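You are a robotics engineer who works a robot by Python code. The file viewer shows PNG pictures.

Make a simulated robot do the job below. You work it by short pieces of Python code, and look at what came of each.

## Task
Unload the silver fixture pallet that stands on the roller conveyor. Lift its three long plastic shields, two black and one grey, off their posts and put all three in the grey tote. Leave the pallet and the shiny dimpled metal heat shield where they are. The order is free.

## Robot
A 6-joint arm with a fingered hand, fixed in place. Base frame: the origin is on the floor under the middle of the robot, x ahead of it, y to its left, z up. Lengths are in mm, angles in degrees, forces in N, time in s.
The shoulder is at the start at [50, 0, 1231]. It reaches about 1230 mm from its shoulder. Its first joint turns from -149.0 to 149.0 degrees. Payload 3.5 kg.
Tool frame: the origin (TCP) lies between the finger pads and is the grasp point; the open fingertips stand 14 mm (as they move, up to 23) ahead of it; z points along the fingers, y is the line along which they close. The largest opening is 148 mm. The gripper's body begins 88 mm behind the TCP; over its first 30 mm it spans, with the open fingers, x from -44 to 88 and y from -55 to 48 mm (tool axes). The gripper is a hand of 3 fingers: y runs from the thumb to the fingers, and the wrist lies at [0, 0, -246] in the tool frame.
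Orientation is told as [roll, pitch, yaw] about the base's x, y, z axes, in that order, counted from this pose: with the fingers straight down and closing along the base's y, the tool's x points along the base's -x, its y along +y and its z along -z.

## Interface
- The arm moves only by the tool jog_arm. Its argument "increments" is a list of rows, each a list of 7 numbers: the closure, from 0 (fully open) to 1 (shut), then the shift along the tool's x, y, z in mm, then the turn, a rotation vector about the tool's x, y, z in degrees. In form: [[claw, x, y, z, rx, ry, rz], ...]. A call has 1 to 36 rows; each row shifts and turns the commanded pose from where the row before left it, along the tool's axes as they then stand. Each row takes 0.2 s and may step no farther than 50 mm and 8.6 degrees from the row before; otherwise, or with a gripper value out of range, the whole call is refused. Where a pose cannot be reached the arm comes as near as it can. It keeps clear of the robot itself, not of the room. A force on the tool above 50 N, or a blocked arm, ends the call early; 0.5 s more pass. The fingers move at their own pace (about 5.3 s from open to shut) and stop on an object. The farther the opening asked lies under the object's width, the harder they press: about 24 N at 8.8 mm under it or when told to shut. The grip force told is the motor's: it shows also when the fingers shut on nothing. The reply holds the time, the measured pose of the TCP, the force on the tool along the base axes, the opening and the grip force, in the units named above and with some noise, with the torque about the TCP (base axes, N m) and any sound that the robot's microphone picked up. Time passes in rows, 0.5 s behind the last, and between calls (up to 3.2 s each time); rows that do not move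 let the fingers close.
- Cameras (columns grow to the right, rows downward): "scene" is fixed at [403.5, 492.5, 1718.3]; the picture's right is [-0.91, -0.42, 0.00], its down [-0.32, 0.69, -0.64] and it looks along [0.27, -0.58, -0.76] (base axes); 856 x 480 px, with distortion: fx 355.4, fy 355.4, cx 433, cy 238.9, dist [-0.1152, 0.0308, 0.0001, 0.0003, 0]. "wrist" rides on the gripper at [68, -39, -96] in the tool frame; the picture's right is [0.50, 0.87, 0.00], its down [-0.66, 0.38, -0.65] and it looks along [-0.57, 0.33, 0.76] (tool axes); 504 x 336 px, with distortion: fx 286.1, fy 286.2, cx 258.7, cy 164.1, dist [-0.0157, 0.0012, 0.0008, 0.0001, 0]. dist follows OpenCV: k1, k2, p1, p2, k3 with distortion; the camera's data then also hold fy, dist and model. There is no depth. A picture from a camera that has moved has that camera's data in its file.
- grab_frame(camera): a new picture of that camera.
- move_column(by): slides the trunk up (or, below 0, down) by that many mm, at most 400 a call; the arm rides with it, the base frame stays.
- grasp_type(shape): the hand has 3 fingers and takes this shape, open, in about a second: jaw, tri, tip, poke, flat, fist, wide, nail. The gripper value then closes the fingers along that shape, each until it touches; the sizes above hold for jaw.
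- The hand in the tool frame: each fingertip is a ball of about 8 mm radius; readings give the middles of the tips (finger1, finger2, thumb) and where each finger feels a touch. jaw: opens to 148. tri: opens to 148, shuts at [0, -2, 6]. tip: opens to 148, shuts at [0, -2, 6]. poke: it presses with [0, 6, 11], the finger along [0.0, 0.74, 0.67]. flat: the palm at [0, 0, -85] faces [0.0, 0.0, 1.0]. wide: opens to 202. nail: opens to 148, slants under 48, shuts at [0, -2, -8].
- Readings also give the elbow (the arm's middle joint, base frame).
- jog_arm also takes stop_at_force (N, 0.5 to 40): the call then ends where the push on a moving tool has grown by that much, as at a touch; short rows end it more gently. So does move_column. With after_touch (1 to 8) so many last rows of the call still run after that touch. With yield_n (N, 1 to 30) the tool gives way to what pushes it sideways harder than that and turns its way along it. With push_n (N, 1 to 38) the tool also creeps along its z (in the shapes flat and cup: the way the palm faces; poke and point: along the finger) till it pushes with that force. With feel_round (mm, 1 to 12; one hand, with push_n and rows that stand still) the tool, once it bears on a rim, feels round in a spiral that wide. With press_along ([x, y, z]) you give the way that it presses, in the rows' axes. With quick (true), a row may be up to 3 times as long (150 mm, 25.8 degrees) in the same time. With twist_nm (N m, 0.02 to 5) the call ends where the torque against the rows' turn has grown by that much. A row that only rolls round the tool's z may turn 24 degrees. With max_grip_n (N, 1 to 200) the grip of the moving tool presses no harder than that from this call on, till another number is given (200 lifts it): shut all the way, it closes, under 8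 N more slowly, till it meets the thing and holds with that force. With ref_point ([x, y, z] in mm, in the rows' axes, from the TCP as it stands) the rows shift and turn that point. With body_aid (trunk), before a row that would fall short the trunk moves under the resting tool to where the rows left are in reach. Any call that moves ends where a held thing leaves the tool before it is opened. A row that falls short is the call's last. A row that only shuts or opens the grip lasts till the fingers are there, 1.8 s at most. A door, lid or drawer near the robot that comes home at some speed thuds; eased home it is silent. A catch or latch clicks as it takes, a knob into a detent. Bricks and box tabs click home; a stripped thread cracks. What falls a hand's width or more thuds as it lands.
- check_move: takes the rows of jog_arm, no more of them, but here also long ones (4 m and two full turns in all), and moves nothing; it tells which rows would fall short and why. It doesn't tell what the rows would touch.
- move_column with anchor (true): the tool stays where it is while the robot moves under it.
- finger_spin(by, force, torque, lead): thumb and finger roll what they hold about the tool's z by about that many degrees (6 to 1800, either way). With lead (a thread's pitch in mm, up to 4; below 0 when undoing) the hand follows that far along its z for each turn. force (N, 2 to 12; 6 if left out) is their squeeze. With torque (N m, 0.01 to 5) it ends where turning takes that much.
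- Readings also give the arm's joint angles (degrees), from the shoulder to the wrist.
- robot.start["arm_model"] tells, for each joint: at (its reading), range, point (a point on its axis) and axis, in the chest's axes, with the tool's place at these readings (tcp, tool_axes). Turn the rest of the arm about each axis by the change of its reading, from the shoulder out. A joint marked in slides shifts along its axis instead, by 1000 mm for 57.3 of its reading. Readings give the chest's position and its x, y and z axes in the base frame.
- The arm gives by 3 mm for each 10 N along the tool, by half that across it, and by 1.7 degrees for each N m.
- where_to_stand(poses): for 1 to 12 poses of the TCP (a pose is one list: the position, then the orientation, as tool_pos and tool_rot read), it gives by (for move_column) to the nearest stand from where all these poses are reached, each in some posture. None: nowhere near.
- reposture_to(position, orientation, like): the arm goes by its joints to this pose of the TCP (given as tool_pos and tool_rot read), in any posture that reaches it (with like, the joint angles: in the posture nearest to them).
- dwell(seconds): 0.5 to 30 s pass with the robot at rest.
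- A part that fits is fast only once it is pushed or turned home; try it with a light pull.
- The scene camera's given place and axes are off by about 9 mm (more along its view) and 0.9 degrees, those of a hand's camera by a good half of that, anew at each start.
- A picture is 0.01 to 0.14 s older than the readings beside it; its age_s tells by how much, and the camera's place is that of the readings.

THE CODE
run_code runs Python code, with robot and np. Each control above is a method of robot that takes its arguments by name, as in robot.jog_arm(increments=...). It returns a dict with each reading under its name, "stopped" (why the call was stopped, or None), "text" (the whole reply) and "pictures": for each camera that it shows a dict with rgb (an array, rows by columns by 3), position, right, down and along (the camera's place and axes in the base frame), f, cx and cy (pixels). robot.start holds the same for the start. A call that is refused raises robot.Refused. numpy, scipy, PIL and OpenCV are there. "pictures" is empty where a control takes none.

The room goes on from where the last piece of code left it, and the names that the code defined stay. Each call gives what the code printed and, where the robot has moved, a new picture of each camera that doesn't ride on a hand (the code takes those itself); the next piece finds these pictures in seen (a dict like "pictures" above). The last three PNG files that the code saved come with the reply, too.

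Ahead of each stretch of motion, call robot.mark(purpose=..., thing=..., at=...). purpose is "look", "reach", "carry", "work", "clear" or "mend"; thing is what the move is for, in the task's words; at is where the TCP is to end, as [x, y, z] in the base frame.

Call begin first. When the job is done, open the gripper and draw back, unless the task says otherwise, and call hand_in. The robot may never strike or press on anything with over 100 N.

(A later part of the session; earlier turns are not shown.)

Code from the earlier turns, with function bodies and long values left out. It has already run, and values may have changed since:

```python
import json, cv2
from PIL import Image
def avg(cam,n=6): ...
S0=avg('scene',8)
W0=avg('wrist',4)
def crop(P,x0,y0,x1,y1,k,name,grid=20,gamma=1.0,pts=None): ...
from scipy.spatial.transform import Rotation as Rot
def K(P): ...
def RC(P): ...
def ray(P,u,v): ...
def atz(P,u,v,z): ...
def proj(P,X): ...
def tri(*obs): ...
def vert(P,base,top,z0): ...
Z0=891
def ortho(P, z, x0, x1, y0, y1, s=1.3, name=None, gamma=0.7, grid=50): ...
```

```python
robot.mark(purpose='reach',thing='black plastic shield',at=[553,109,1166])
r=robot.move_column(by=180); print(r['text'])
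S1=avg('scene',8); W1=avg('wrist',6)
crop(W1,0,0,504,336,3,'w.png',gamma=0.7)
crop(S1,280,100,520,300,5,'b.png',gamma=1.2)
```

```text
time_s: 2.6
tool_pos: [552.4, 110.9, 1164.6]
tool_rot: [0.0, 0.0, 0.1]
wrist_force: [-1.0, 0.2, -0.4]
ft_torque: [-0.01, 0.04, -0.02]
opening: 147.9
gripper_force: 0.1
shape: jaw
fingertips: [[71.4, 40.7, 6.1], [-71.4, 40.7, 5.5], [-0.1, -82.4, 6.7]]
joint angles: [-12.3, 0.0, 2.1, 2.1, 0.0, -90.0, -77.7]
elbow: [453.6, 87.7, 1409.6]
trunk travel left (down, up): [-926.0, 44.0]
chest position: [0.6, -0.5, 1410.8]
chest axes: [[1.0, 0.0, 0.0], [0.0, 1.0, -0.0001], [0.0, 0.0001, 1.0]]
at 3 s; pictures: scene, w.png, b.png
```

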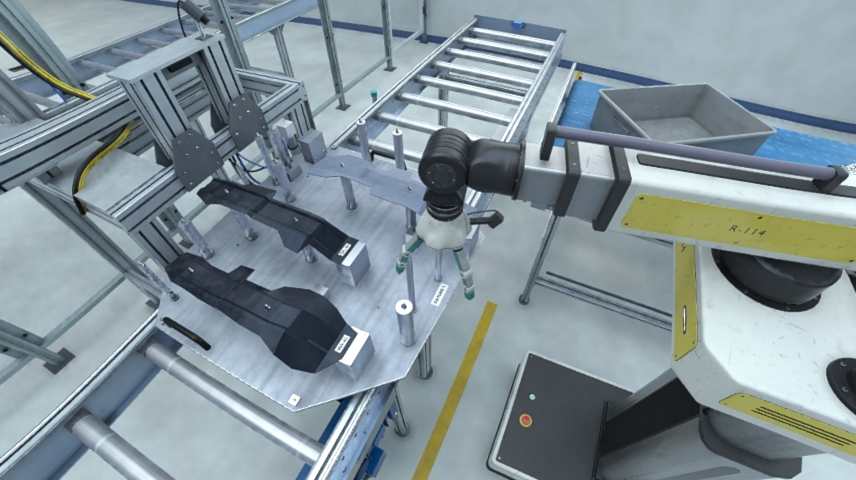

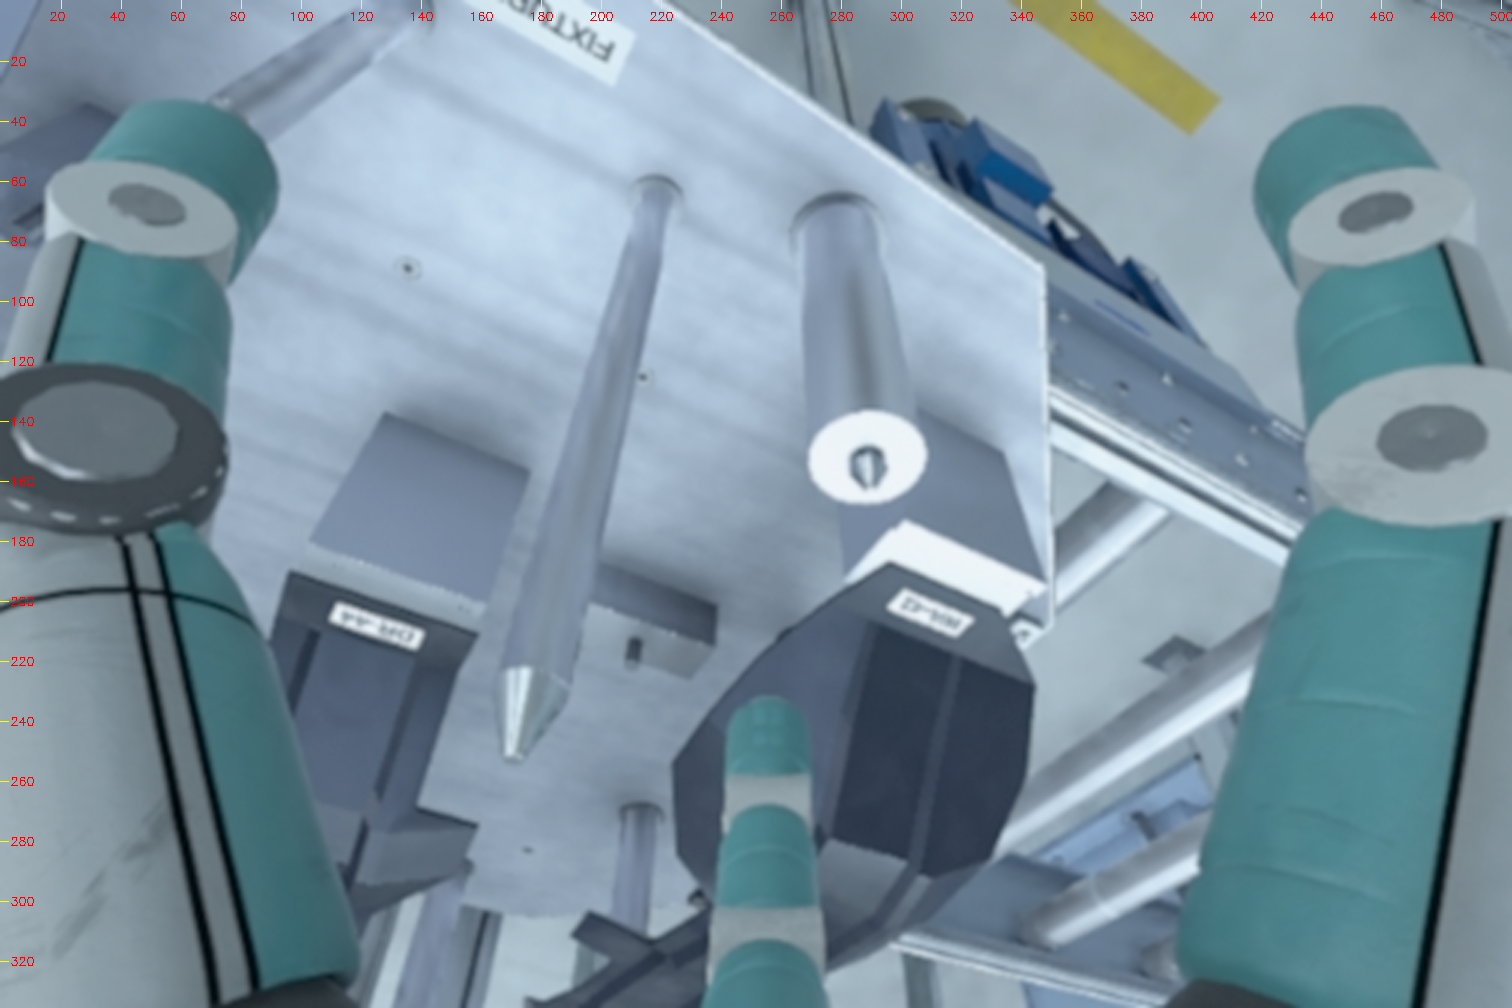

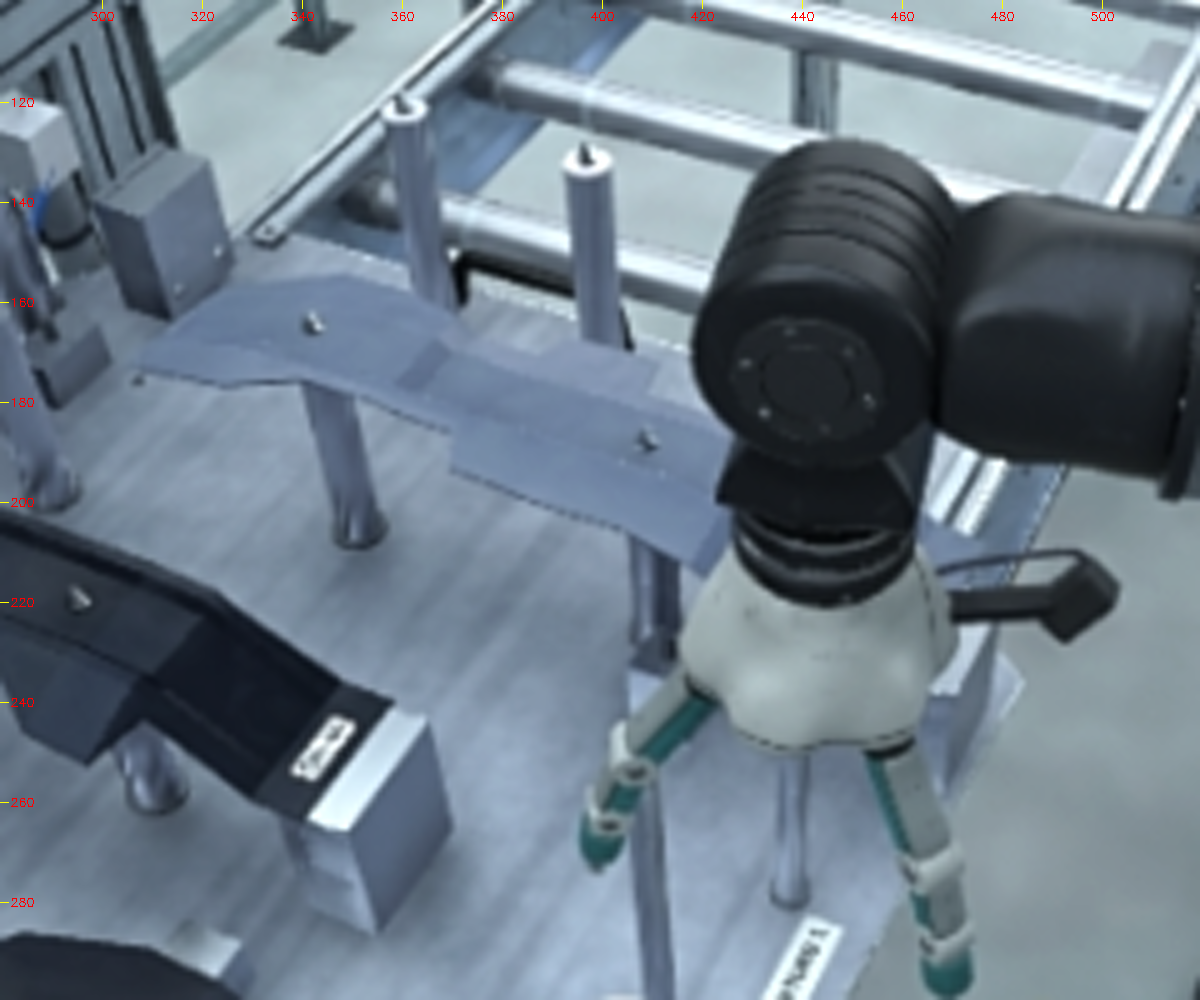

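```python
print('spike',tri((S0,406.5,244),(W1,171,252.5)))
print('bigpost top',tri((S0,403.5,306.5),(W1,288.7,152)))
print('corner',tri((S0,404.5,376.5),(W1,347.5,89)),tri((W0,395.3,182.3),(W1,347.5,89)))
print('bolt1',tri((S0,377.8,307),(W1,214,125.3)),tri((W0,195.8,222.8),(W1,214,125.3)))
print('bolt2',tri((S0,398.6,273),(W1,135.3,89)),tri((W0,73.8,182.8),(W1,135.3,89)))
print('yellow',tri((S0,487.5,301.5),(W1,406.5,33)),tri((S0,497,304),(W1,397,44.5)))
print('big end R',tri((S0,357,333),(W1,296,186.5)))
print('big end L',tri((S0,314.5,373),(W1,344.5,228)))
print('big L2',tri((S0,273.5,353.5),(W1,331,285)))
print('mid end R',tri((S0,358,239.8),(W1,96,190)))
print('mid end L',tri((S0,340.7,263.5),(W1,159,210.5)))
print('mid wing',tri((S0,297,252),(W1,159,274.5)))
print('big tab',tri((S0,254,269.3),(W1,196,303)))
print('big tab2',tri((S0,241,265),(W1,190,311)))
crop(S1,420,180,700,350,5,'b.png',gamma=0.9)
```

```text
spike (array([ 644.8,  103.7, 1164.7]), [1.0, 1.0])
bigpost top (array([ 617.7,  180.2, 1050.2]), [1.7, 1.7])
corner (array([580.2, 269. , 893.2]), [1.1, 1.1]) (array([577. , 265.6, 899.8]), [0.4, 0.4])
bolt1 (array([732.3, 133.9, 886.3]), [1.0, 1.0]) (array([724.6, 134. , 895.8]), [1.4, 1.4])
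bolt2 (array([737.2,  10.4, 879.3]), [1.4, 1.4]) (array([725.5,  15.3, 895.4]), [1.7, 1.7])
yellow (array([ 469.8,  143.2, 1134. ]), [15.7, 15.7]) (array([ 463.2,  141.8, 1137.7]), [27.4, 27.4])
big end R (array([700.7, 254.4, 987.2]), [1.1, 1.1])
big end L (array([733.7, 370.7, 989.6]), [1.0, 1.0])
big L2 (array([ 804.1,  386.5, 1047.8]), [0.4, 0.4])
mid end R (array([850.9,  18.7, 981. ]), [0.4, 0.4])
mid end L (array([845.1, 108.5, 985. ]), [0.3, 0.3])
mid wing (array([ 938.5,  150.2, 1031.2]), [0.3, 0.3])
big tab (array([1001.1,  239.3, 1032.8]), [0.9, 0.9])
big tab2 (array([1042.1,  243.4, 1031.6]), [1.1, 1.1])
at 3 s; pictures: b.png
```

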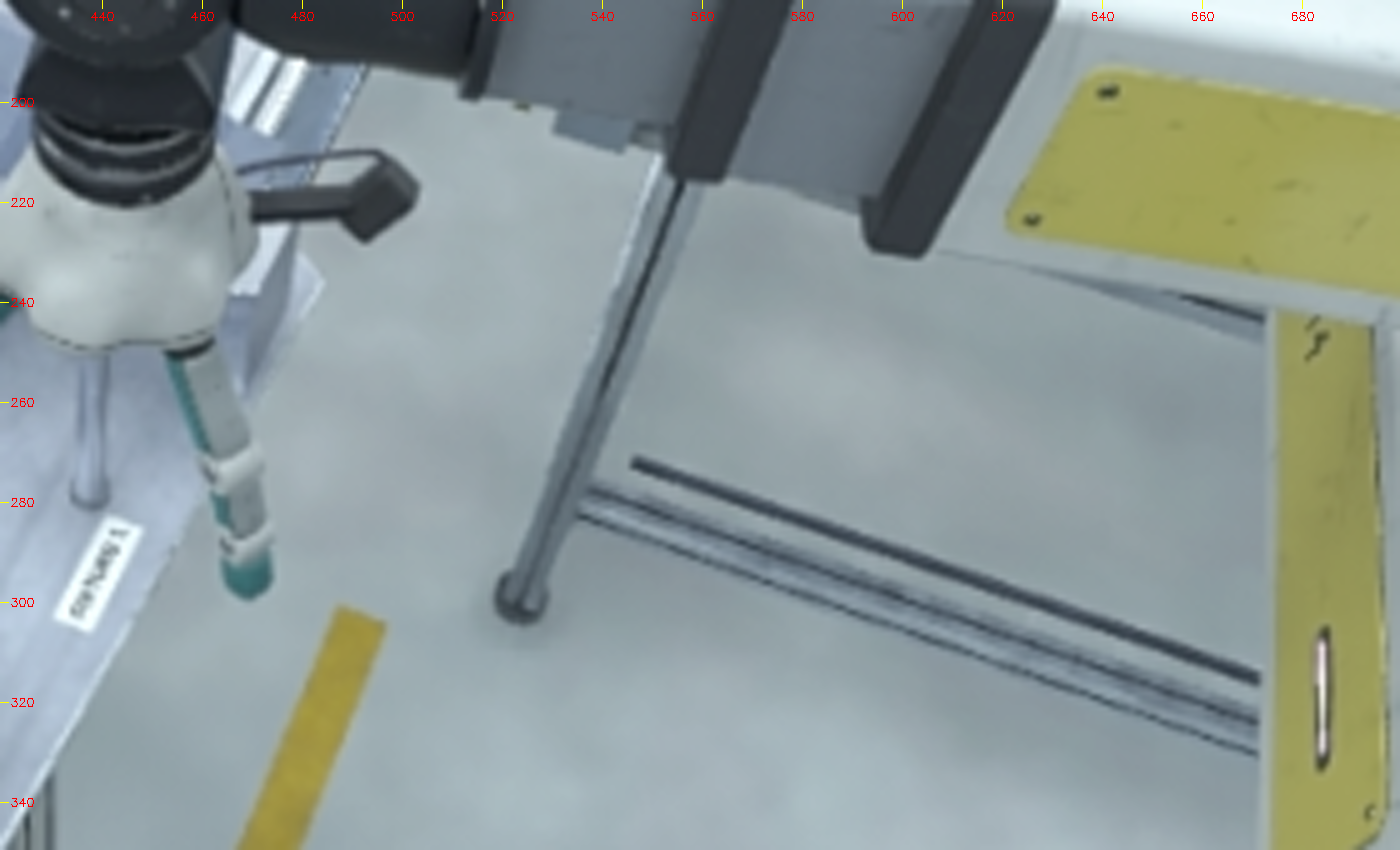

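```python
R0=np.diag([-1.,1,-1]); LW=245.6
def Rtool(rpy): return Rot.from_euler('xyz',rpy,degrees=True).as_matrix()@R0
def rpy(R): return Rot.from_matrix(R@R0.T).as_euler('xyz',degrees=True)
def bez(ps,t):
    ps=[np.array(p,float) for p in ps]
    while len(ps)>1: ps=[a*(1-t)+b*t for a,b in zip(ps[:-1],ps[1:])]
    return ps[0]
def sample(fn,vmax=46,wmax=7.5,ramp=3):
    ts=np.linspace(0,1,801); P=[fn(t) for t in ts]
    c=[0]
    for (p,R),(q,Q) in zip(P[:-1],P[1:]):
        c.append(c[-1]+max(np.linalg.norm(q-p)/vmax,np.degrees(Rot.from_matrix(R.T@Q).magnitude())/wmax,1e-9))
    c=np.array(c); n=1
    while True:
        w=np.array([min(1,(i+.6)/ramp,(n-i-.4)/ramp) for i in range(n)])
        if w.sum()>=c[-1]: break
        n+=1
    s=np.r_[0,np.cumsum(w)]/w.sum()*c[-1]
    return [fn(t) for t in np.interp(s,c,ts)]
def rows(poses,claw):
    out=[];n=len(poses)-1
    for i,((p,R),(q,Q)) in enumerate(zip(poses[:-1],poses[1:])):
        cl=claw(i,n) if callable(claw) else claw
        out.append([float(cl)]+[float(x) for x in R.T@(q-p)]+[float(x) for x in Rot.from_matrix(R.T@Q).as_rotvec(degrees=True)])
    return out
def brief(r):
    print({k:r[k] for k in r if k not in('text','pictures','chest axes','elbow')})
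cur=np.array([553.,110,1165.3])
fn=lambda t:(np.r_[bez([cur[:2],(590,290),(945,333)],t),cur[2]],Rtool([0,0,0]))
tips=np.array([[71.4,40.7,6],[-71.4,40.7,6],[0,-82.4,6]])
print(min(np.linalg.norm((fn(t)[0]+tips@fn(t)[1].T)[:,:2]-[645,104],axis=1).min() for t in np.linspace(0,1,200)))
rw=rows(sample(fn),0); print(len(rw),robot.check_move(increments=rw)['text'])
robot.mark(purpose='reach',thing='wide black plastic shield',at=[945,333,1165])
r=robot.jog_arm(increments=rw); brief(r)
S2=avg('scene',6); W2=avg('wrist',6)
crop(W2,0,0,504,336,3,'w.png',gamma=0.6)
```

```text
42.55836510942421
14 every row is in reach
fingertips at the last pose, as now bent (base frame): [[874.0, 374.0, 1159.0], [1016.0, 374.0, 1159.0], [945.0, 251.0, 1159.0]]
{'stopped': None, 'time_s': 5.2, 'tool_pos': [826.0, 311.4, 1165.4], 'tool_rot': [0.0, 0.0, 0.1], 'wrist_force': [0.4, 0.1, 0.0], 'ft_torque': [0.0, 0.0, 0.02], 'opening': 147.9, 'gripper_force': 0.1, 'shape': 'jaw', 'fingertips': [[71.4, 40.7, 6.1], [-71.4, 40.7, 5.5], [-0.1, -82.4, 6.7]], 'joint angles': [-21.9, 0.0, 11.3, 11.3, 0.0, -90.0, -68.1], 'out of reach, approached as far as the arm can': "row 10 (row 10: the arm can't take that pose from this posture; short by 11.0 mm and 0.0 degrees)", "joints allow a turn about the tool's z of": [240.0, -100.0], 'trunk travel left (down, up)': [-926.0, 44.0], 'chest position': [0.4, -1.1, 1411.4]}
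at 5 s; pictures: scene, w.png
```

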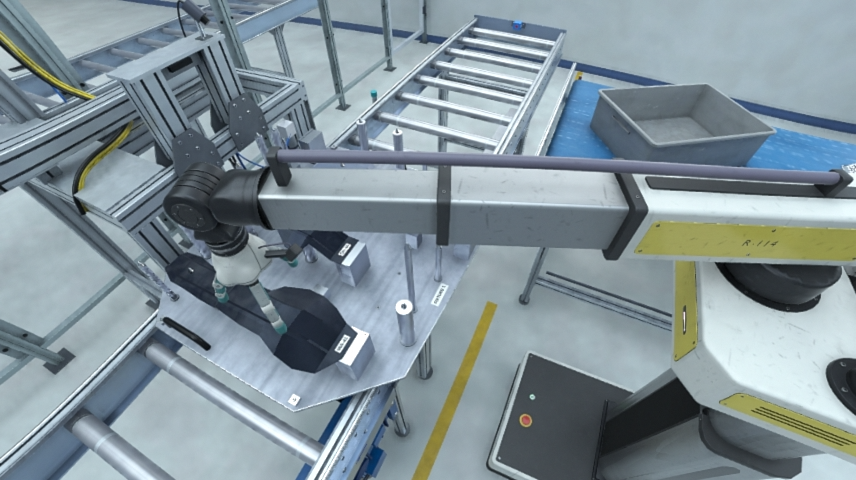

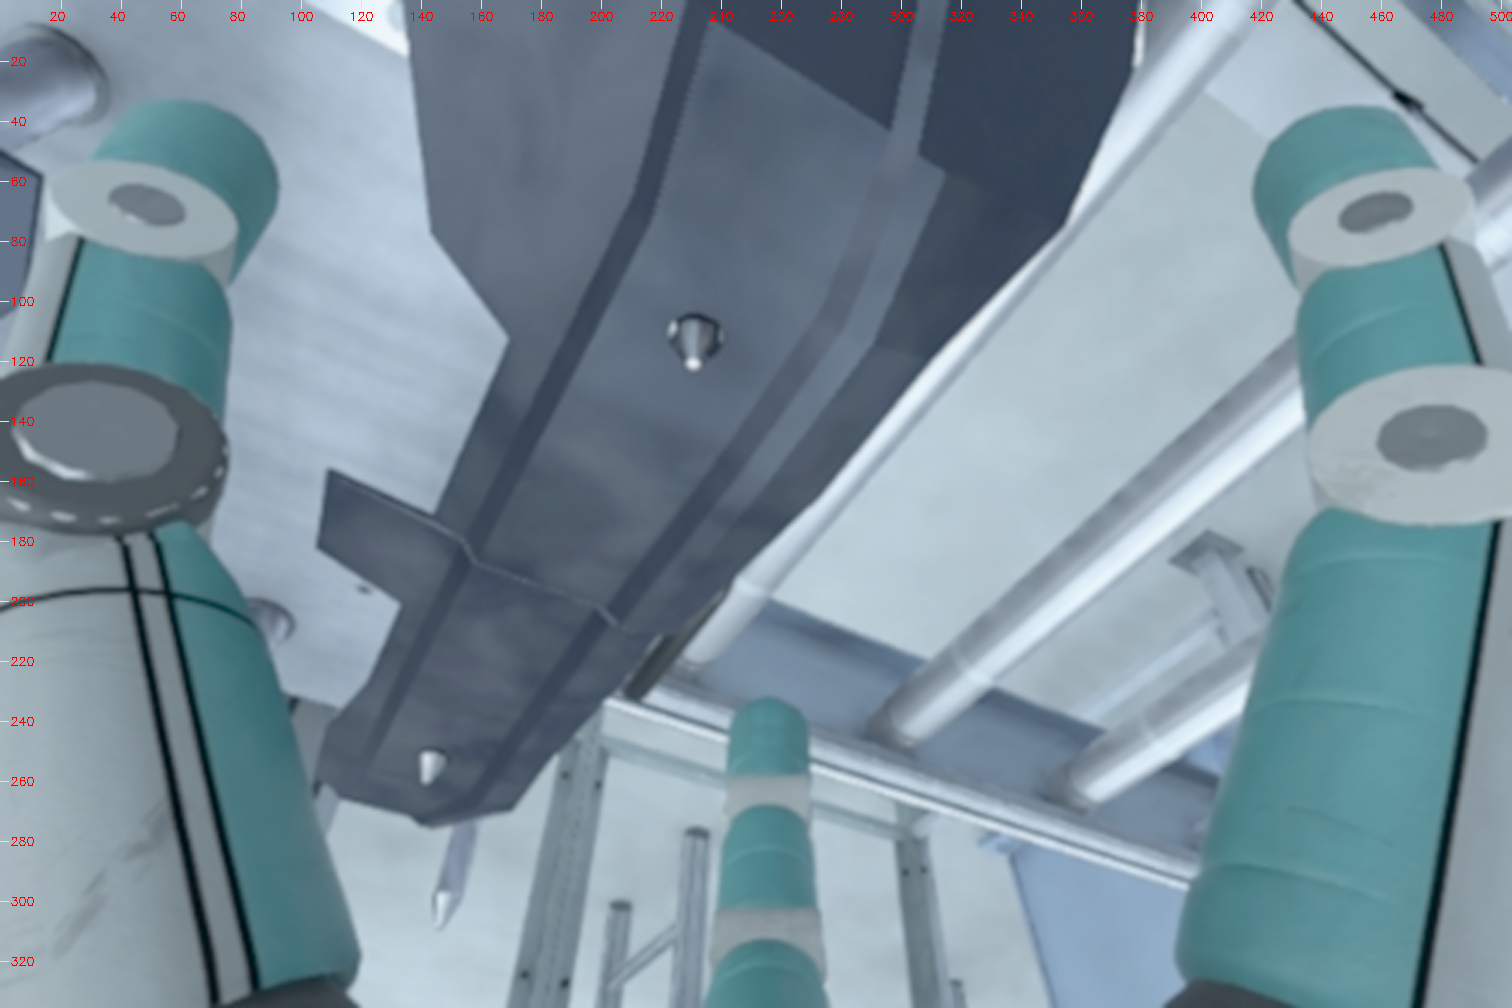

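```python
print(r['text'])
for i,(p,R) in enumerate(sample(fn)): print(i,p,round(np.hypot(p[0]-50,p[1]),1))
print(robot.check_move(increments=[[0,0,0,0,0,0,0]])['text'])
print(robot.check_move(increments=[[0,-40,7,0,0,0,0]]*3)['text'])
for dz in (-12,-6,6,12): print(dz,robot.check_move(increments=[[0,0,0,dz,0,0,0]])['text'])
for n,a,b in [('pin1',(267.5,307.5),(231,112)),('pin2',(191.5,271),(143.5,252)),('tab1',(254,269.3),(109,156)),('tab2',(241,265),(105,182)),('tab3',(227.5,273),(133,201)),('tab0',(245,279),(145,171)),('notch',(270,290),(169,112.5)),('wing',(284.5,286),(143,77)),('L1',(259,335.5),(313,119)),('L2',(273.5,353.5),(354,76)),('farL',(170.5,280.5),(170,269)),('farL2',(164.5,268),(142,275)),('farR',(187,252),(110,264))]:
    print(n,tri((S0,*a),(W2,*b)))
```

```text
time_s: 5.2
tool_pos: [826.0, 311.4, 1165.4]
tool_rot: [0.0, 0.0, 0.1]
wrist_force: [0.4, 0.1, 0.0]
ft_torque: [0.0, 0.0, 0.02]
opening: 147.9
gripper_force: 0.1
shape: jaw
fingertips: [[71.4, 40.7, 6.1], [-71.4, 40.7, 5.5], [-0.1, -82.4, 6.7]]
joint angles: [-21.9, 0.0, 11.3, 11.3, 0.0, -90.0, -68.1]
elbow: [732.3, 273.1, 1410.4]
out of reach, approached as far as the arm can: row 10 (row 10: the arm can't take that pose from this posture; short by 11.0 mm and 0.0 degrees)
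joints allow a turn about the tool's z of: [240.0, -100.0]
trunk travel left (down, up): [-926.0, 44.0]
chest position: [0.4, -1.1, 1411.4]
chest axes: [[1.0, 0.0, -0.0002], [0.0, 1.0, -0.0002], [0.0002, 0.0002, 1.0]]
0 [ 553.   110.  1165.3] 514.9
1 [ 554.9  118.4 1165.3] 518.6
2 [ 561.8  140.2 1165.3] 530.7
3 [ 578.5  173.3 1165.3] 556.2
4 [ 605.   206.9 1165.3] 592.4
5 [ 637.4  235.  1165.3] 632.7
6 [ 673.6  258.  1165.3] 674.9
7 [ 712.2  276.8 1165.3] 717.7
8 [ 752.3  292.1 1165.3] 760.6
9 [ 793.3  304.6 1165.3] 803.3
10 [ 835.   314.7 1165.3] 845.7
11 [ 877.1  323.  1165.3] 887.9
12 [ 913.8  328.9 1165.3] 924.3
13 [ 936.5  331.9 1165.3] 946.6
14 [ 945.   333.  1165.3] 954.9
every row is in reach
fingertips at the last pose, as now bent (base frame): [[754.0, 353.0, 1162.0], [896.0, 353.0, 1162.0], [825.0, 230.0, 1162.0]]
every row is in reach
fingertips at the last pose, as now bent (base frame): [[874.0, 374.0, 1162.0], [1016.0, 374.0, 1162.0], [945.0, 251.0, 1162.0]]
-12 would fall short: row 1 (row 1: the arm can't take that pose from this posture; short by 13.0 mm and 0.0 degrees; no clear posture reaches the last pose from here; with body_aid the robot looks for a place from which the rows are in reach)
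fingertips at the last pose, as now bent (base frame): [[754.0, 353.0, 1174.0], [896.0, 353.0, 1174.0], [825.0, 230.0, 1174.0]]
-6 would fall short: row 1 (row 1: the arm can't take that pose from this posture; short by 7.0 mm and 0.0 degrees; no clear posture reaches the last pose from here; it does with the tool turned by [-15.0, 0.0, 0.0] degrees about the base axes; with body_aid the robot looks for a place from which the rows are in reach)
fingertips at the last pose, as now bent (base frame): [[754.0, 353.0, 1168.0], [896.0, 353.0, 1168.0], [825.0, 230.0, 1168.0]]
6 would fall short: row 1 (row 1: the arm can't take that pose from this posture; short by 5.0 mm and 0.0 degrees; no clear posture reaches the last pose from here; with body_aid the robot looks for a place from which the rows are in reach)
fingertips at the last pose, as now bent (base frame): [[754.0, 353.0, 1156.0], [896.0, 353.0, 1156.0], [825.0, 230.0, 1156.0]]
12 would fall short: row 1 (row 1: the arm can't take that pose from this posture; short by 11.0 mm and 0.0 degrees; no clear posture reaches the last pose from here; with body_aid the robot looks for a place from which the rows are in reach)
fingertips at the last pose, as now bent (base frame): [[754.0, 353.0, 1150.0], [896.0, 353.0, 1150.0], [825.0, 230.0, 1150.0]]
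pin1 (array([ 873.8,  313.4, 1061. ]), [2.9, 2.9])
pin2 (array([1144.6,  312.6, 1036.2]), [4.2, 4.2])
tab1 (array([1034. ,  225.4,  995.2]), [1.0, 1.0])
tab2 (array([1067.9,  232.6, 1005.3]), [2.6, 2.6])
tab3 (array([1070.1,  271.6, 1017.8]), [2.2, 2.2])
tab0 (array([1005.6,  269.5, 1026.2]), [0.3, 0.3])
notch (array([ 915.7,  269.6, 1037.8]), [3.2, 3.2])
wing (array([ 903.6,  238.9, 1021.6]), [3.7, 3.7])
L1 (array([ 843.7,  372.4, 1065.2]), [2.4, 2.4])
L2 (array([ 802.9,  385.4, 1047.3]), [1.9, 1.9])
farL (array([1168.1,  358.4, 1038.4]), [3.1, 3.1])
farL2 (array([1239.6,  333.1, 1020.4]), [6.3, 6.3])
farR (array([1201.5,  277.4, 1037.9]), [2.7, 2.7])
at 5 s; pictures: scene
```

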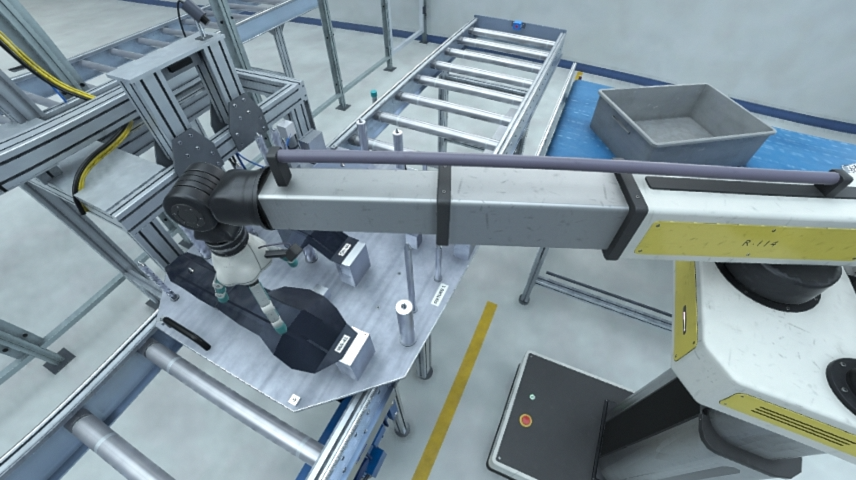

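```python
a=ortho(W2,1045,780,1220,200,420,2.2,None,0.6,grid=20); b=ortho(S0,1045,780,1220,200,420,2.2,None,0.6,grid=20)
Image.fromarray(np.hstack([a,b])).save('a.png')
print(tri((W1,196,303),(W2,109,156)),tri((W1,190,311),(W2,105,182)),tri((W1,331,285),(W2,354,76)))
print(proj(W2,np.array(r['tool_pos'])+tips@Rtool(r['tool_rot']).T))
crop(S2,190,220,320,350,7,'b.png',grid=10,pts=proj(S2,np.array(r['tool_pos'])+tips@Rtool(r['tool_rot']).T))
for W in (W0,W1,W2): print(W['position'],W['along']*1000)
```

```text
(array([ 987.2,  233.5, 1040.4]), [0.8, 0.8]) (array([1027.4,  237.2, 1039.6]), [1.2, 1.2]) (array([ 800.6,  383.1, 1049.8]), [0.3, 0.3])
[[454.6  57. ]
 [257.2 250.7]
 [ 58.1  58.9]]
[ 483.8   71.4 1080.9] [ 564.8  328.2 -757.2]
[ 485.2   72.2 1261.7] [ 565.2  326.6 -757.6]
[ 757.2  272.5 1261.2] [ 566.8  327.1 -756. ]
at 5 s; pictures: a.png, b.png
```

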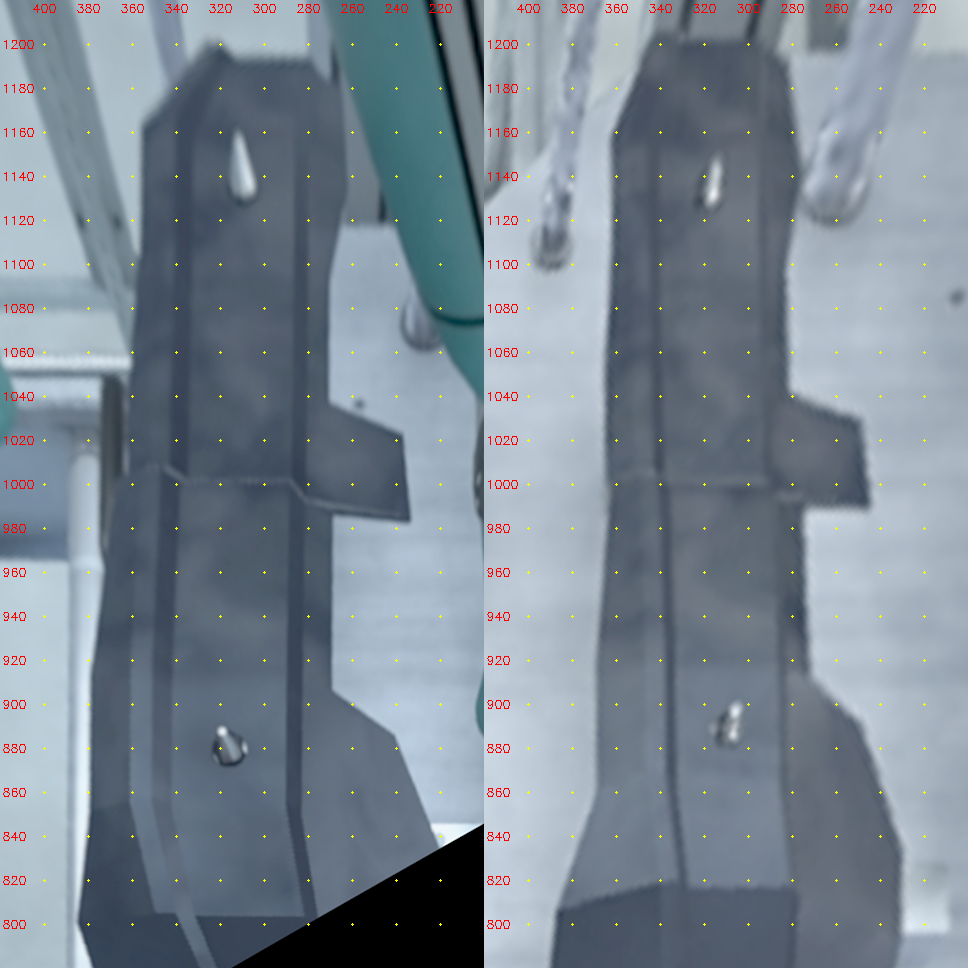

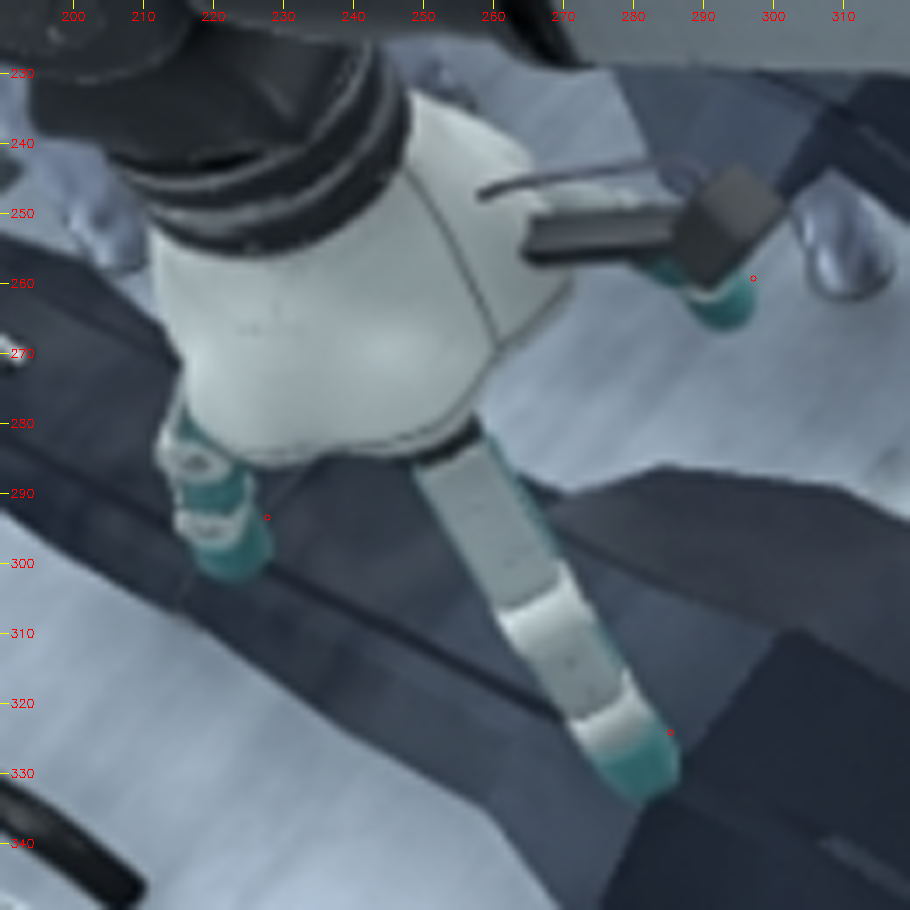

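```python
from scipy.optimize import least_squares
T0=np.array([552.6,110.0,985.6]);T1=np.array([552.9,110.9,1165.3]);T2=np.array([825.5,311.4,1165.3])
# finger joints
e=np.array([-np.cos(np.radians(30)),np.sin(np.radians(30)),0]); nrm=np.array([-e[1],e[0],0])
for uv in [(477,146),(458,70)]:
    o,d=ray(W2,*uv); sgn=np.sign((o-T2)@nrm)
    t=(sgn*9-(o-T2)@nrm)/(d@nrm); X=o+t*d-T2; print('joint r,z',round(X@e,1),round(-X[2],1))
Rz=Rtool([0,0,.1])
crop(S1,385,220,505,310,8,'a.png',grid=10,pts=proj(S1,T1+tips@Rz.T))
crop(S0,395,260,505,350,8,'b.png',grid=10,pts=proj(S1,T0+tips@Rz.T))
```

```text
joint r,z 63.2 -44.3
joint r,z 73.9 -14.2
at 5 s; pictures: a.png, b.png
```

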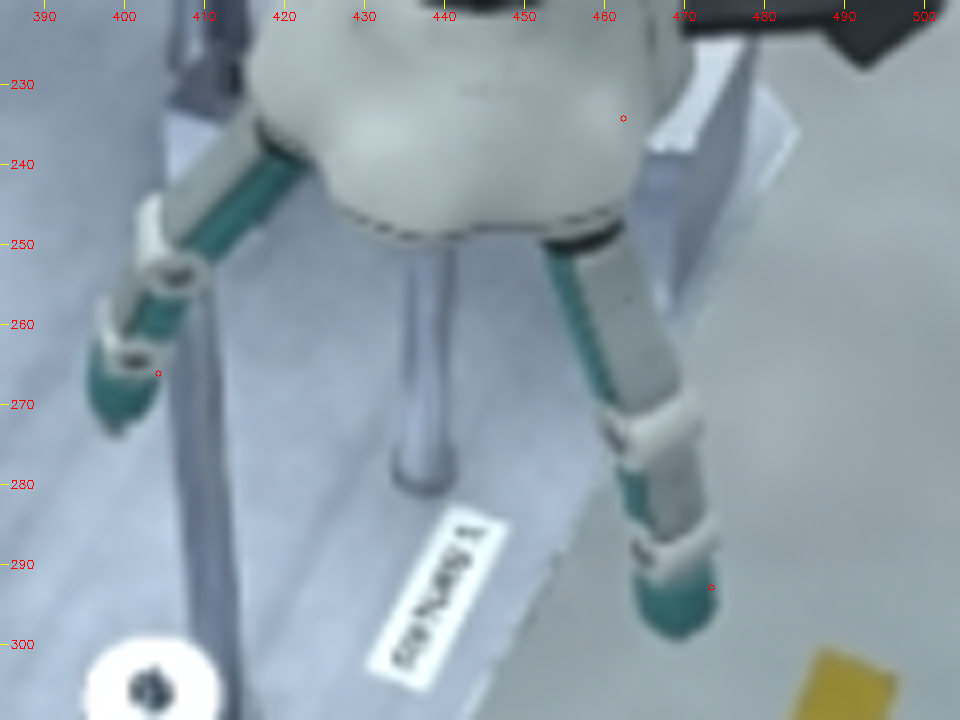

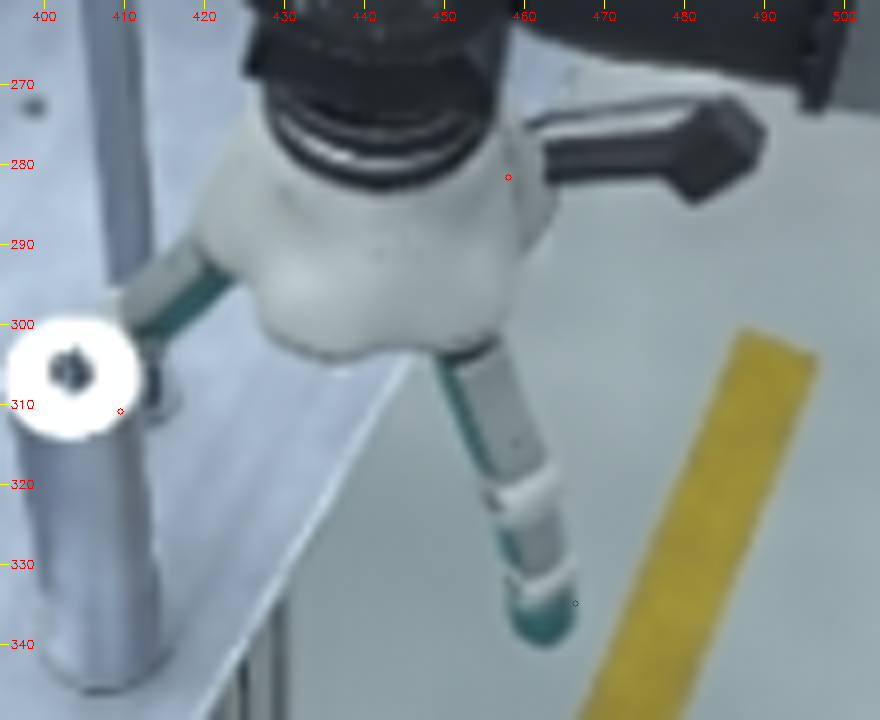

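```python
def wristp(p,R): return p-R[:,2]*LW
def sample(fn,vmax=46,wmax=7.0,rmax=34,ramp=3):
    ts=np.linspace(0,1,801); P=[fn(t) for t in ts]
    c=[0]
    for (p,R),(q,Q) in zip(P[:-1],P[1:]):
        dr=abs(np.linalg.norm(wristp(p,R)[:2]-[50,0])-np.linalg.norm(wristp(q,Q)[:2]-[50,0]))
        c.append(c[-1]+max(np.linalg.norm(q-p)/vmax,dr/rmax,np.degrees(Rot.from_matrix(R.T@Q).magnitude())/wmax,1e-9))
    c=np.array(c); n=1
    while True:
        w=np.array([min(1,(i+.6)/ramp,(n-i-.4)/ramp) for i in range(n)])
        if w.sum()>=c[-1]: break
        n+=1
    s=np.r_[0,np.cumsum(w)]/w.sum()*c[-1]
    return [fn(t) for t in np.interp(s,c,ts)]
def line(p0,o0,p1,o1):
    p0,o0,p1,o1=[np.array(a,float) for a in (p0,o0,p1,o1)]
    return lambda t:(p0+(p1-p0)*t,Rtool(o0+(o1-o0)*t))
robot.mark(purpose='reach',thing='wide black plastic shield',at=[943,338,1165])
r=robot.grasp_type(shape='wide'); brief(r)
r=robot.jog_arm(increments=rows(sample(line([825.3,311.6,1165],[0,0,0.1],[943,338,1165],[0,0,-5]),ramp=2),0)); brief(r)
S3=avg('scene',6); W3=avg('wrist',6); r3=r
crop(W3,0,0,504,336,3,'w.png',gamma=0.6)
crop(S3,140,200,300,340,7,'b.png',grid=10,pts=proj(S3,np.array(r['tool_pos'])+np.array(r['fingertips'])@Rtool(r['tool_rot']).T))
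```

```text
{'stopped': None, 'time_s': 6.1, 'tool_pos': [825.8, 311.4, 1165.6], 'tool_rot': [0.0, 0.0, 0.1], 'wrist_force': [0.3, 0.3, -0.1], 'ft_torque': [-0.02, -0.01, -0.02], 'opening': 202.3, 'gripper_force': 0.1, 'shape': 'wide', 'fingertips': [[94.6, 55.4, -10.6], [-94.5, 55.6, -10.7], [-0.6, -109.7, -12.8]], 'joint angles': [-21.9, 0.0, 11.3, 11.3, 0.0, -90.0, -68.1], 'trunk travel left (down, up)': [-926.0, 44.0], 'chest position': [0.1, -1.2, 1411.5]}
{'stopped': None, 'time_s': 7.7, 'tool_pos': [941.6, 338.5, 1165.6], 'tool_rot': [0.1, 0.0, -5.2], 'wrist_force': [0.1, 0.3, -0.1], 'ft_torque': [0.0, -0.01, 0.03], 'opening': 202.3, 'gripper_force': 0.1, 'shape': 'wide', 'fingertips': [[94.8, 54.9, -12.3], [-96.7, 54.4, -11.4], [-0.2, -109.0, -13.6]], 'joint angles': [-20.8, 0.0, 14.7, 14.7, 0.1, -89.9, -64.1], "joints allow a turn about the tool's z of": [0.0, 0.0], 'trunk travel left (down, up)': [-926.0, 44.0], 'chest position': [0.3, -0.6, 1411.4]}
at 8 s; pictures: scene, w.png, b.png
```

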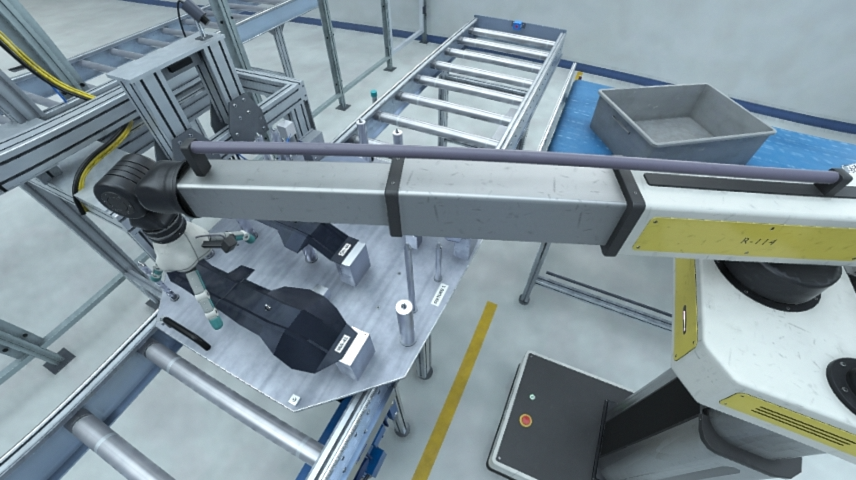

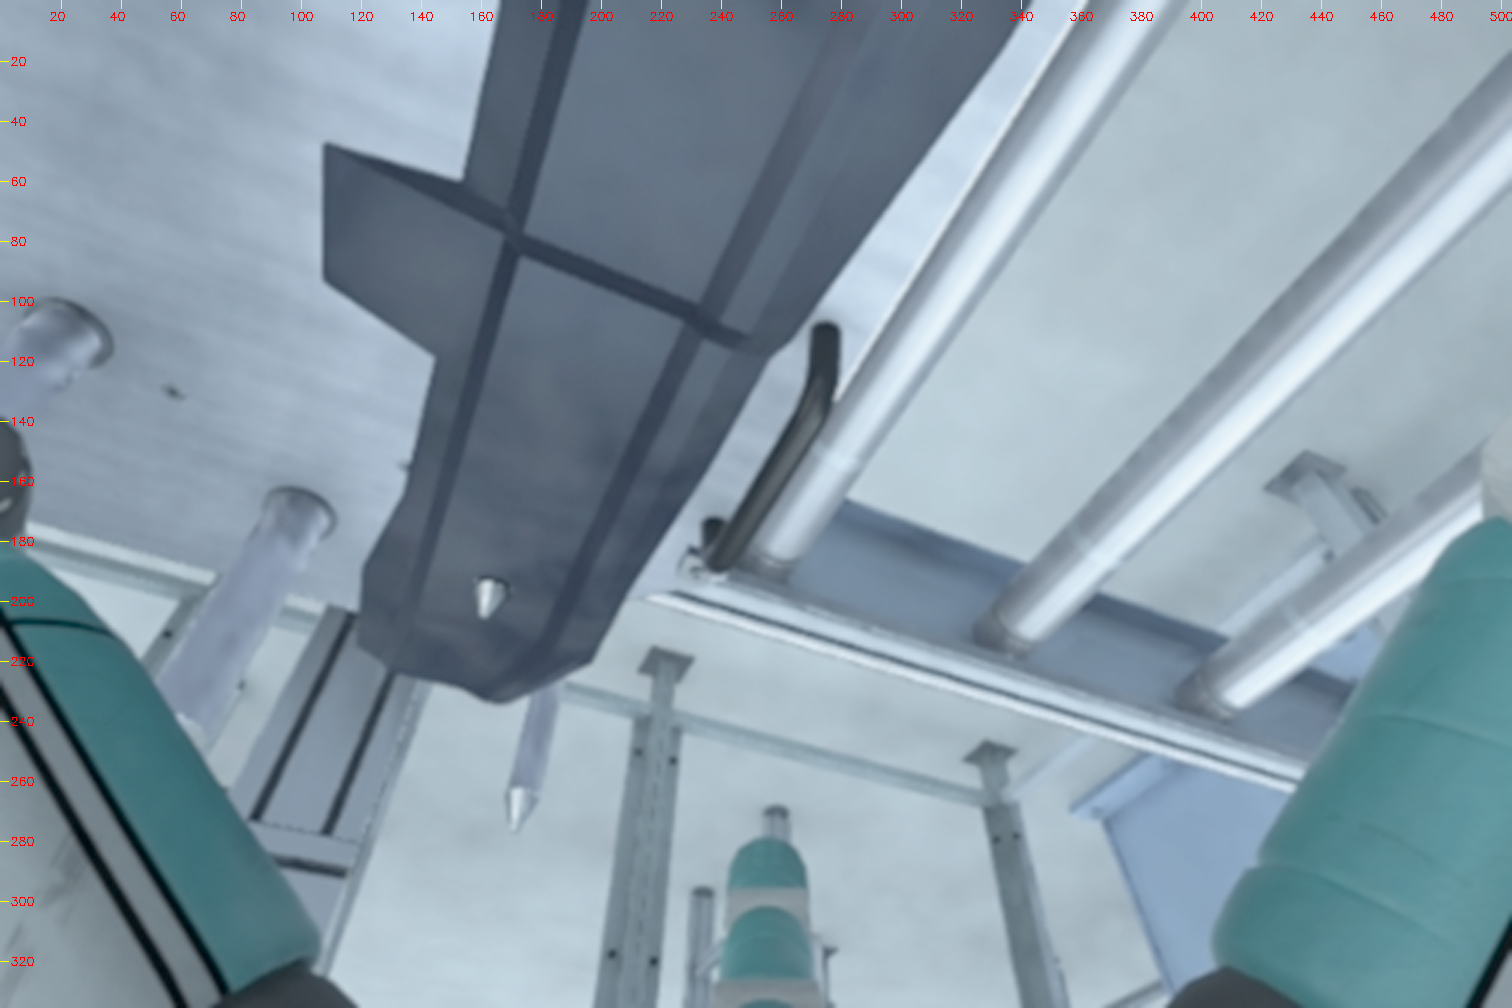

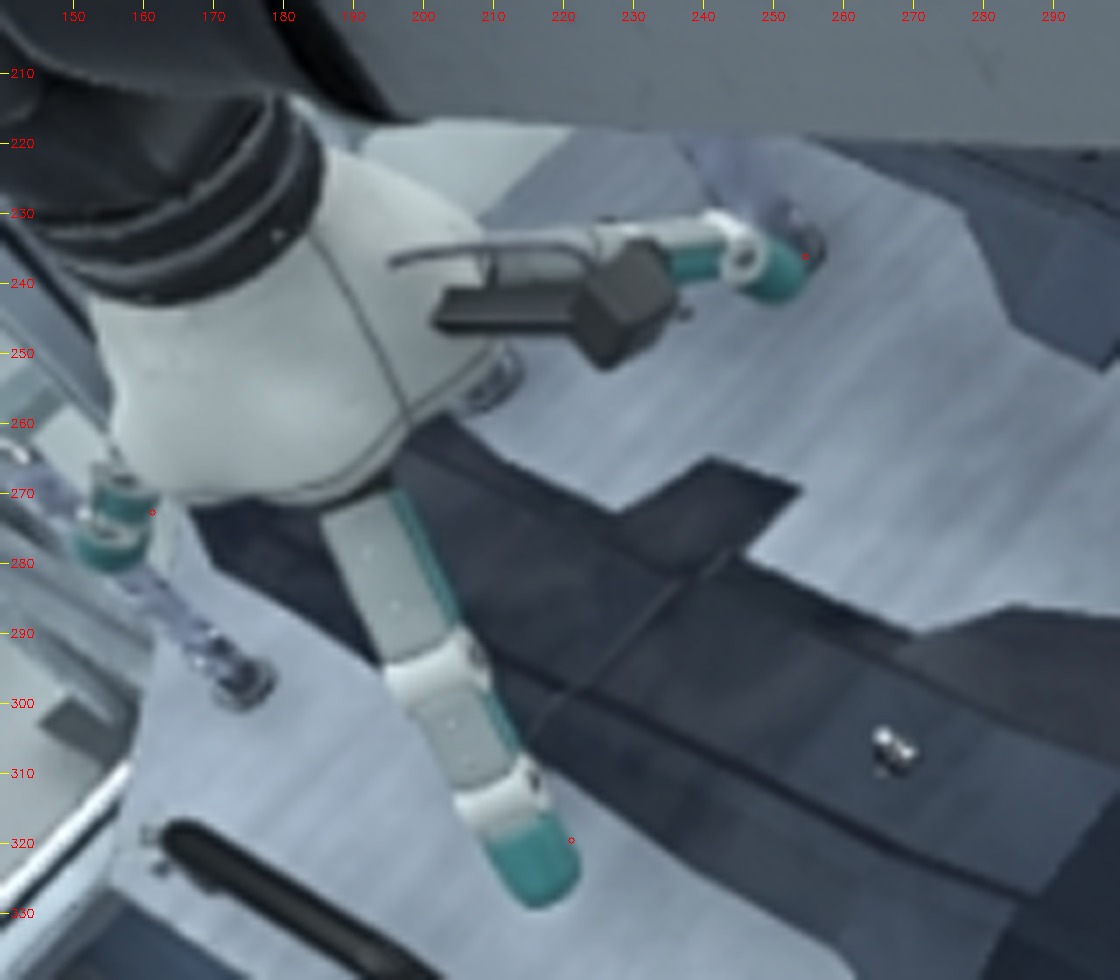

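```python
T3=np.array([941.8,338.4,1165.5])
FR={'S':S0,'W0':W0,'W1':W1,'W2':W2,'W3':W3}
OBS={
'spike':{'S':(406.5,244),'W1':(171,252.5)},
'bigpost':{'S':(403.5,306.5),'W1':(288.7,152)},
'corner':{'S':(404.5,376.5),'W0':(395.3,182.3),'W1':(347.5,89)},
'bolt1':{'S':(377.8,307),'W0':(195.8,222.8),'W1':(214,125.3)},
'bolt2':{'S':(398.6,273),'W0':(73.8,182.8),'W1':(135.3,89)},
'bolt3':{'S':(237.4,244.3),'W1':(175.7,283),'W2':(121,196),'W3':(57.3,130)},
'bigendR':{'S':(357,333),'W1':(296,186.5)},
'bigendL':{'S':(314.5,373),'W1':(344.5,228)},
'L2':{'S':(273.5,353.5),'W1':(331,285),'W2':(354,76)},
'midendR':{'S':(358,239.8),'W1':(96,190)},
'midendL':{'S':(340.7,263.5),'W1':(159,210.5)},
'midwing':{'S':(297,252.5),'W1':(159,274.5),'W2':(14,58)},
'tab1':{'S':(254.3,269.5),'W1':(196,303),'W2':(109,155.5),'W3':(107.5,47)},
'tab2':{'S':(241,265),'W1':(190,311),'W2':(105,182),'W3':(107.5,93)},
'tab3':{'S':(227.5,273),'W2':(133,201),'W3':(144.7,118.3)},
'tab0':{'S':(245.5,279),'W2':(145,171),'W3':(154,59.7)},
'notch':{'S':(270,290),'W2':(169,112.5)},
'wing':{'S':(284.5,286),'W2':(143,77)},
'L1':{'S':(259,335.5),'W2':(313,119)},
'pin1':{'S':(267.5,307.5),'W2':(231,112)},
'pin2tip':{'S':(188.5,268),'W2':(142.3,261),'W3':(161,205.3)},
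'farL':{'S':(170.5,280.5),'W2':(170,269),'W3':(196.7,220)},
'Lstep':{'S':(215,307),'W2':(218,211),'W3':(256,118)},
'plefttip':{'S':(139,262),'W2':(146.3,309),'W3':(171,276.3)},
}
KN=[]
def addtips(T,o,tp,uvs):
    for t,uv in zip(tp,uvs):
        if uv: KN.append((np.array(T)+Rtool(o)@np.array(t),uv))
addtips(T0,[0,0,.1],tips,[(462.3,336.7),None,None]); addtips(T1,[0,0,.1],tips,[(468.9,294.7),(399.4,269.3),None])
addtips(T2,[0,0,.1],tips,[(281.7,329),(223.5,297.8),(293,262.3)]); addtips(T3,r3['tool_rot'],r3['fingertips'],[(216.8,323.8),(155.8,276.8),(250.3,238.8)])
def corr(P,c):
    Q=dict(P); R=RC(P); Q['position']=P['position']+R@c[:3]; R2=R@Rot.from_rotvec(c[3:6],degrees=True).as_matrix()
    Q['right'],Q['down'],Q['along']=R2.T; return Q
def BA(show=True):
    global CS,CW,PT,FC
    names=list(OBS); wf=[k for k in FR if k!='S']
    X0=[tri(*[(FR[k],*uv) for k,uv in OBS[n].items()])[0] for n in names]
    def cams(x):
        F={'S':corr(S0,x[:6])}
        for i,k in enumerate(wf): F[k]=corr(corr(FR[k],x[6:12]),x[12+6*i:18+6*i])
        return F
    m=12+6*len(wf)
    def res(x):
        F=cams(x); X=x[m:].reshape(-1,3); out=[x[:6]/[6,6,10,.6,.6,.6],x[6:12]/[3,3,5,.35,.35,.35],x[12:m]/np.tile([.6,.6,.6,.08,.08,.08],len(wf))]
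        for k in F:
            idx=[i for i,n in enumerate(names) if k in OBS[n]]
            if idx: out.append(((proj(F[k],X[idx])-[OBS[names[i]][k] for i in idx])/0.8).ravel())
        out.append(((proj(F['S'],[a for a,b in KN])-[b for a,b in KN])/0.8).ravel())
        out.append(((proj(corr(W2,x[6:12]),T2+tips@Rz.T)-[(449,61),(255.7,245.5),(60,59)])/np.array([[5],[2],[5]])).ravel())
        return np.concatenate(out)
    sol=least_squares(res,np.r_[np.zeros(m),np.ravel(X0)],loss='soft_l1',x_scale='jac')
    x=sol.x; CS=x[:6];CW=x[6:12]; FC=cams(x); PT=dict(zip(names,x[m:].reshape(-1,3)))
    print('CS',CS.round(2).tolist(),'CW',CW.round(2).tolist(),'cost',round(sol.cost,1))
    for n in (names if show is True else show): print(n,PT[n],[round(float(np.linalg.norm(proj(FC[k],PT[n])[0]-uv)),1) for k,uv in OBS[n].items()])
BA()
```

```text
CS [3.22, -9.98, 0.79, -0.48, 0.45, 0.36] CW [-0.11, 0.51, -4.78, -0.23, 0.27, -0.06] cost 154.4
spike [ 635.4  101.4 1174.2] [0.6, 0.1]
bigpost [ 609.9  177.4 1061. ] [0.4, 0.1]
corner [575.1 266.3 903.8] [0.6, 0.1, 0.4]
bolt1 [721.  134.1 902.2] [0.4, 0.5, 0.7]
bolt2 [721.9  16.5 901.8] [0.4, 0.5, 0.9]
bolt3 [1096.9  194.2 1027.3] [3.0, 33.0, 59.1, 2.4]
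bigendR [691.7 250.6 999.5] [0.2, 0.1]
bigendL [ 725.6  365.  1001.6] [0.7, 0.5]
L2 [ 796.3  381.  1058.1] [0.9, 1.0, 0.4]
midendR [832.   22.3 999.1] [0.0, 0.0]
midendL [ 828.9  108.4 1000.8] [0.2, 0.1]
midwing [ 920.6  149.1 1044.3] [0.3, 0.5, 0.3]
tab1 [ 981.9  234.9 1046.8] [0.1, 0.1, 0.3, 0.2]
tab2 [1022.   238.9 1046.2] [0.2, 0.2, 0.7, 0.4]
tab3 [1028.4  272.9 1053.5] [0.6, 0.7, 0.5]
tab0 [ 969.5  271.2 1061.4] [0.6, 0.3, 0.1]
notch [ 889.6  270.4 1069.8] [0.8, 0.2]
wing [ 879.6  242.6 1054.7] [0.1, 0.0]
L1 [ 833.5  366.4 1079.9] [0.3, 0.1]
pin1 [ 858.3  309.8 1081.4] [0.4, 0.1]
pin2tip [1109.9  310.6 1073.8] [0.4, 0.2, 0.3]
farL [1135.6  353.1 1060.6] [0.3, 0.6, 0.5]
Lstep [ 978.9  355.5 1068.7] [1.4, 1.4, 0.4]
plefttip [1241.2  353.7 1077.6] [1.1, 0.1, 0.3]
at 8 s; pictures: none, as the robot has not moved
```

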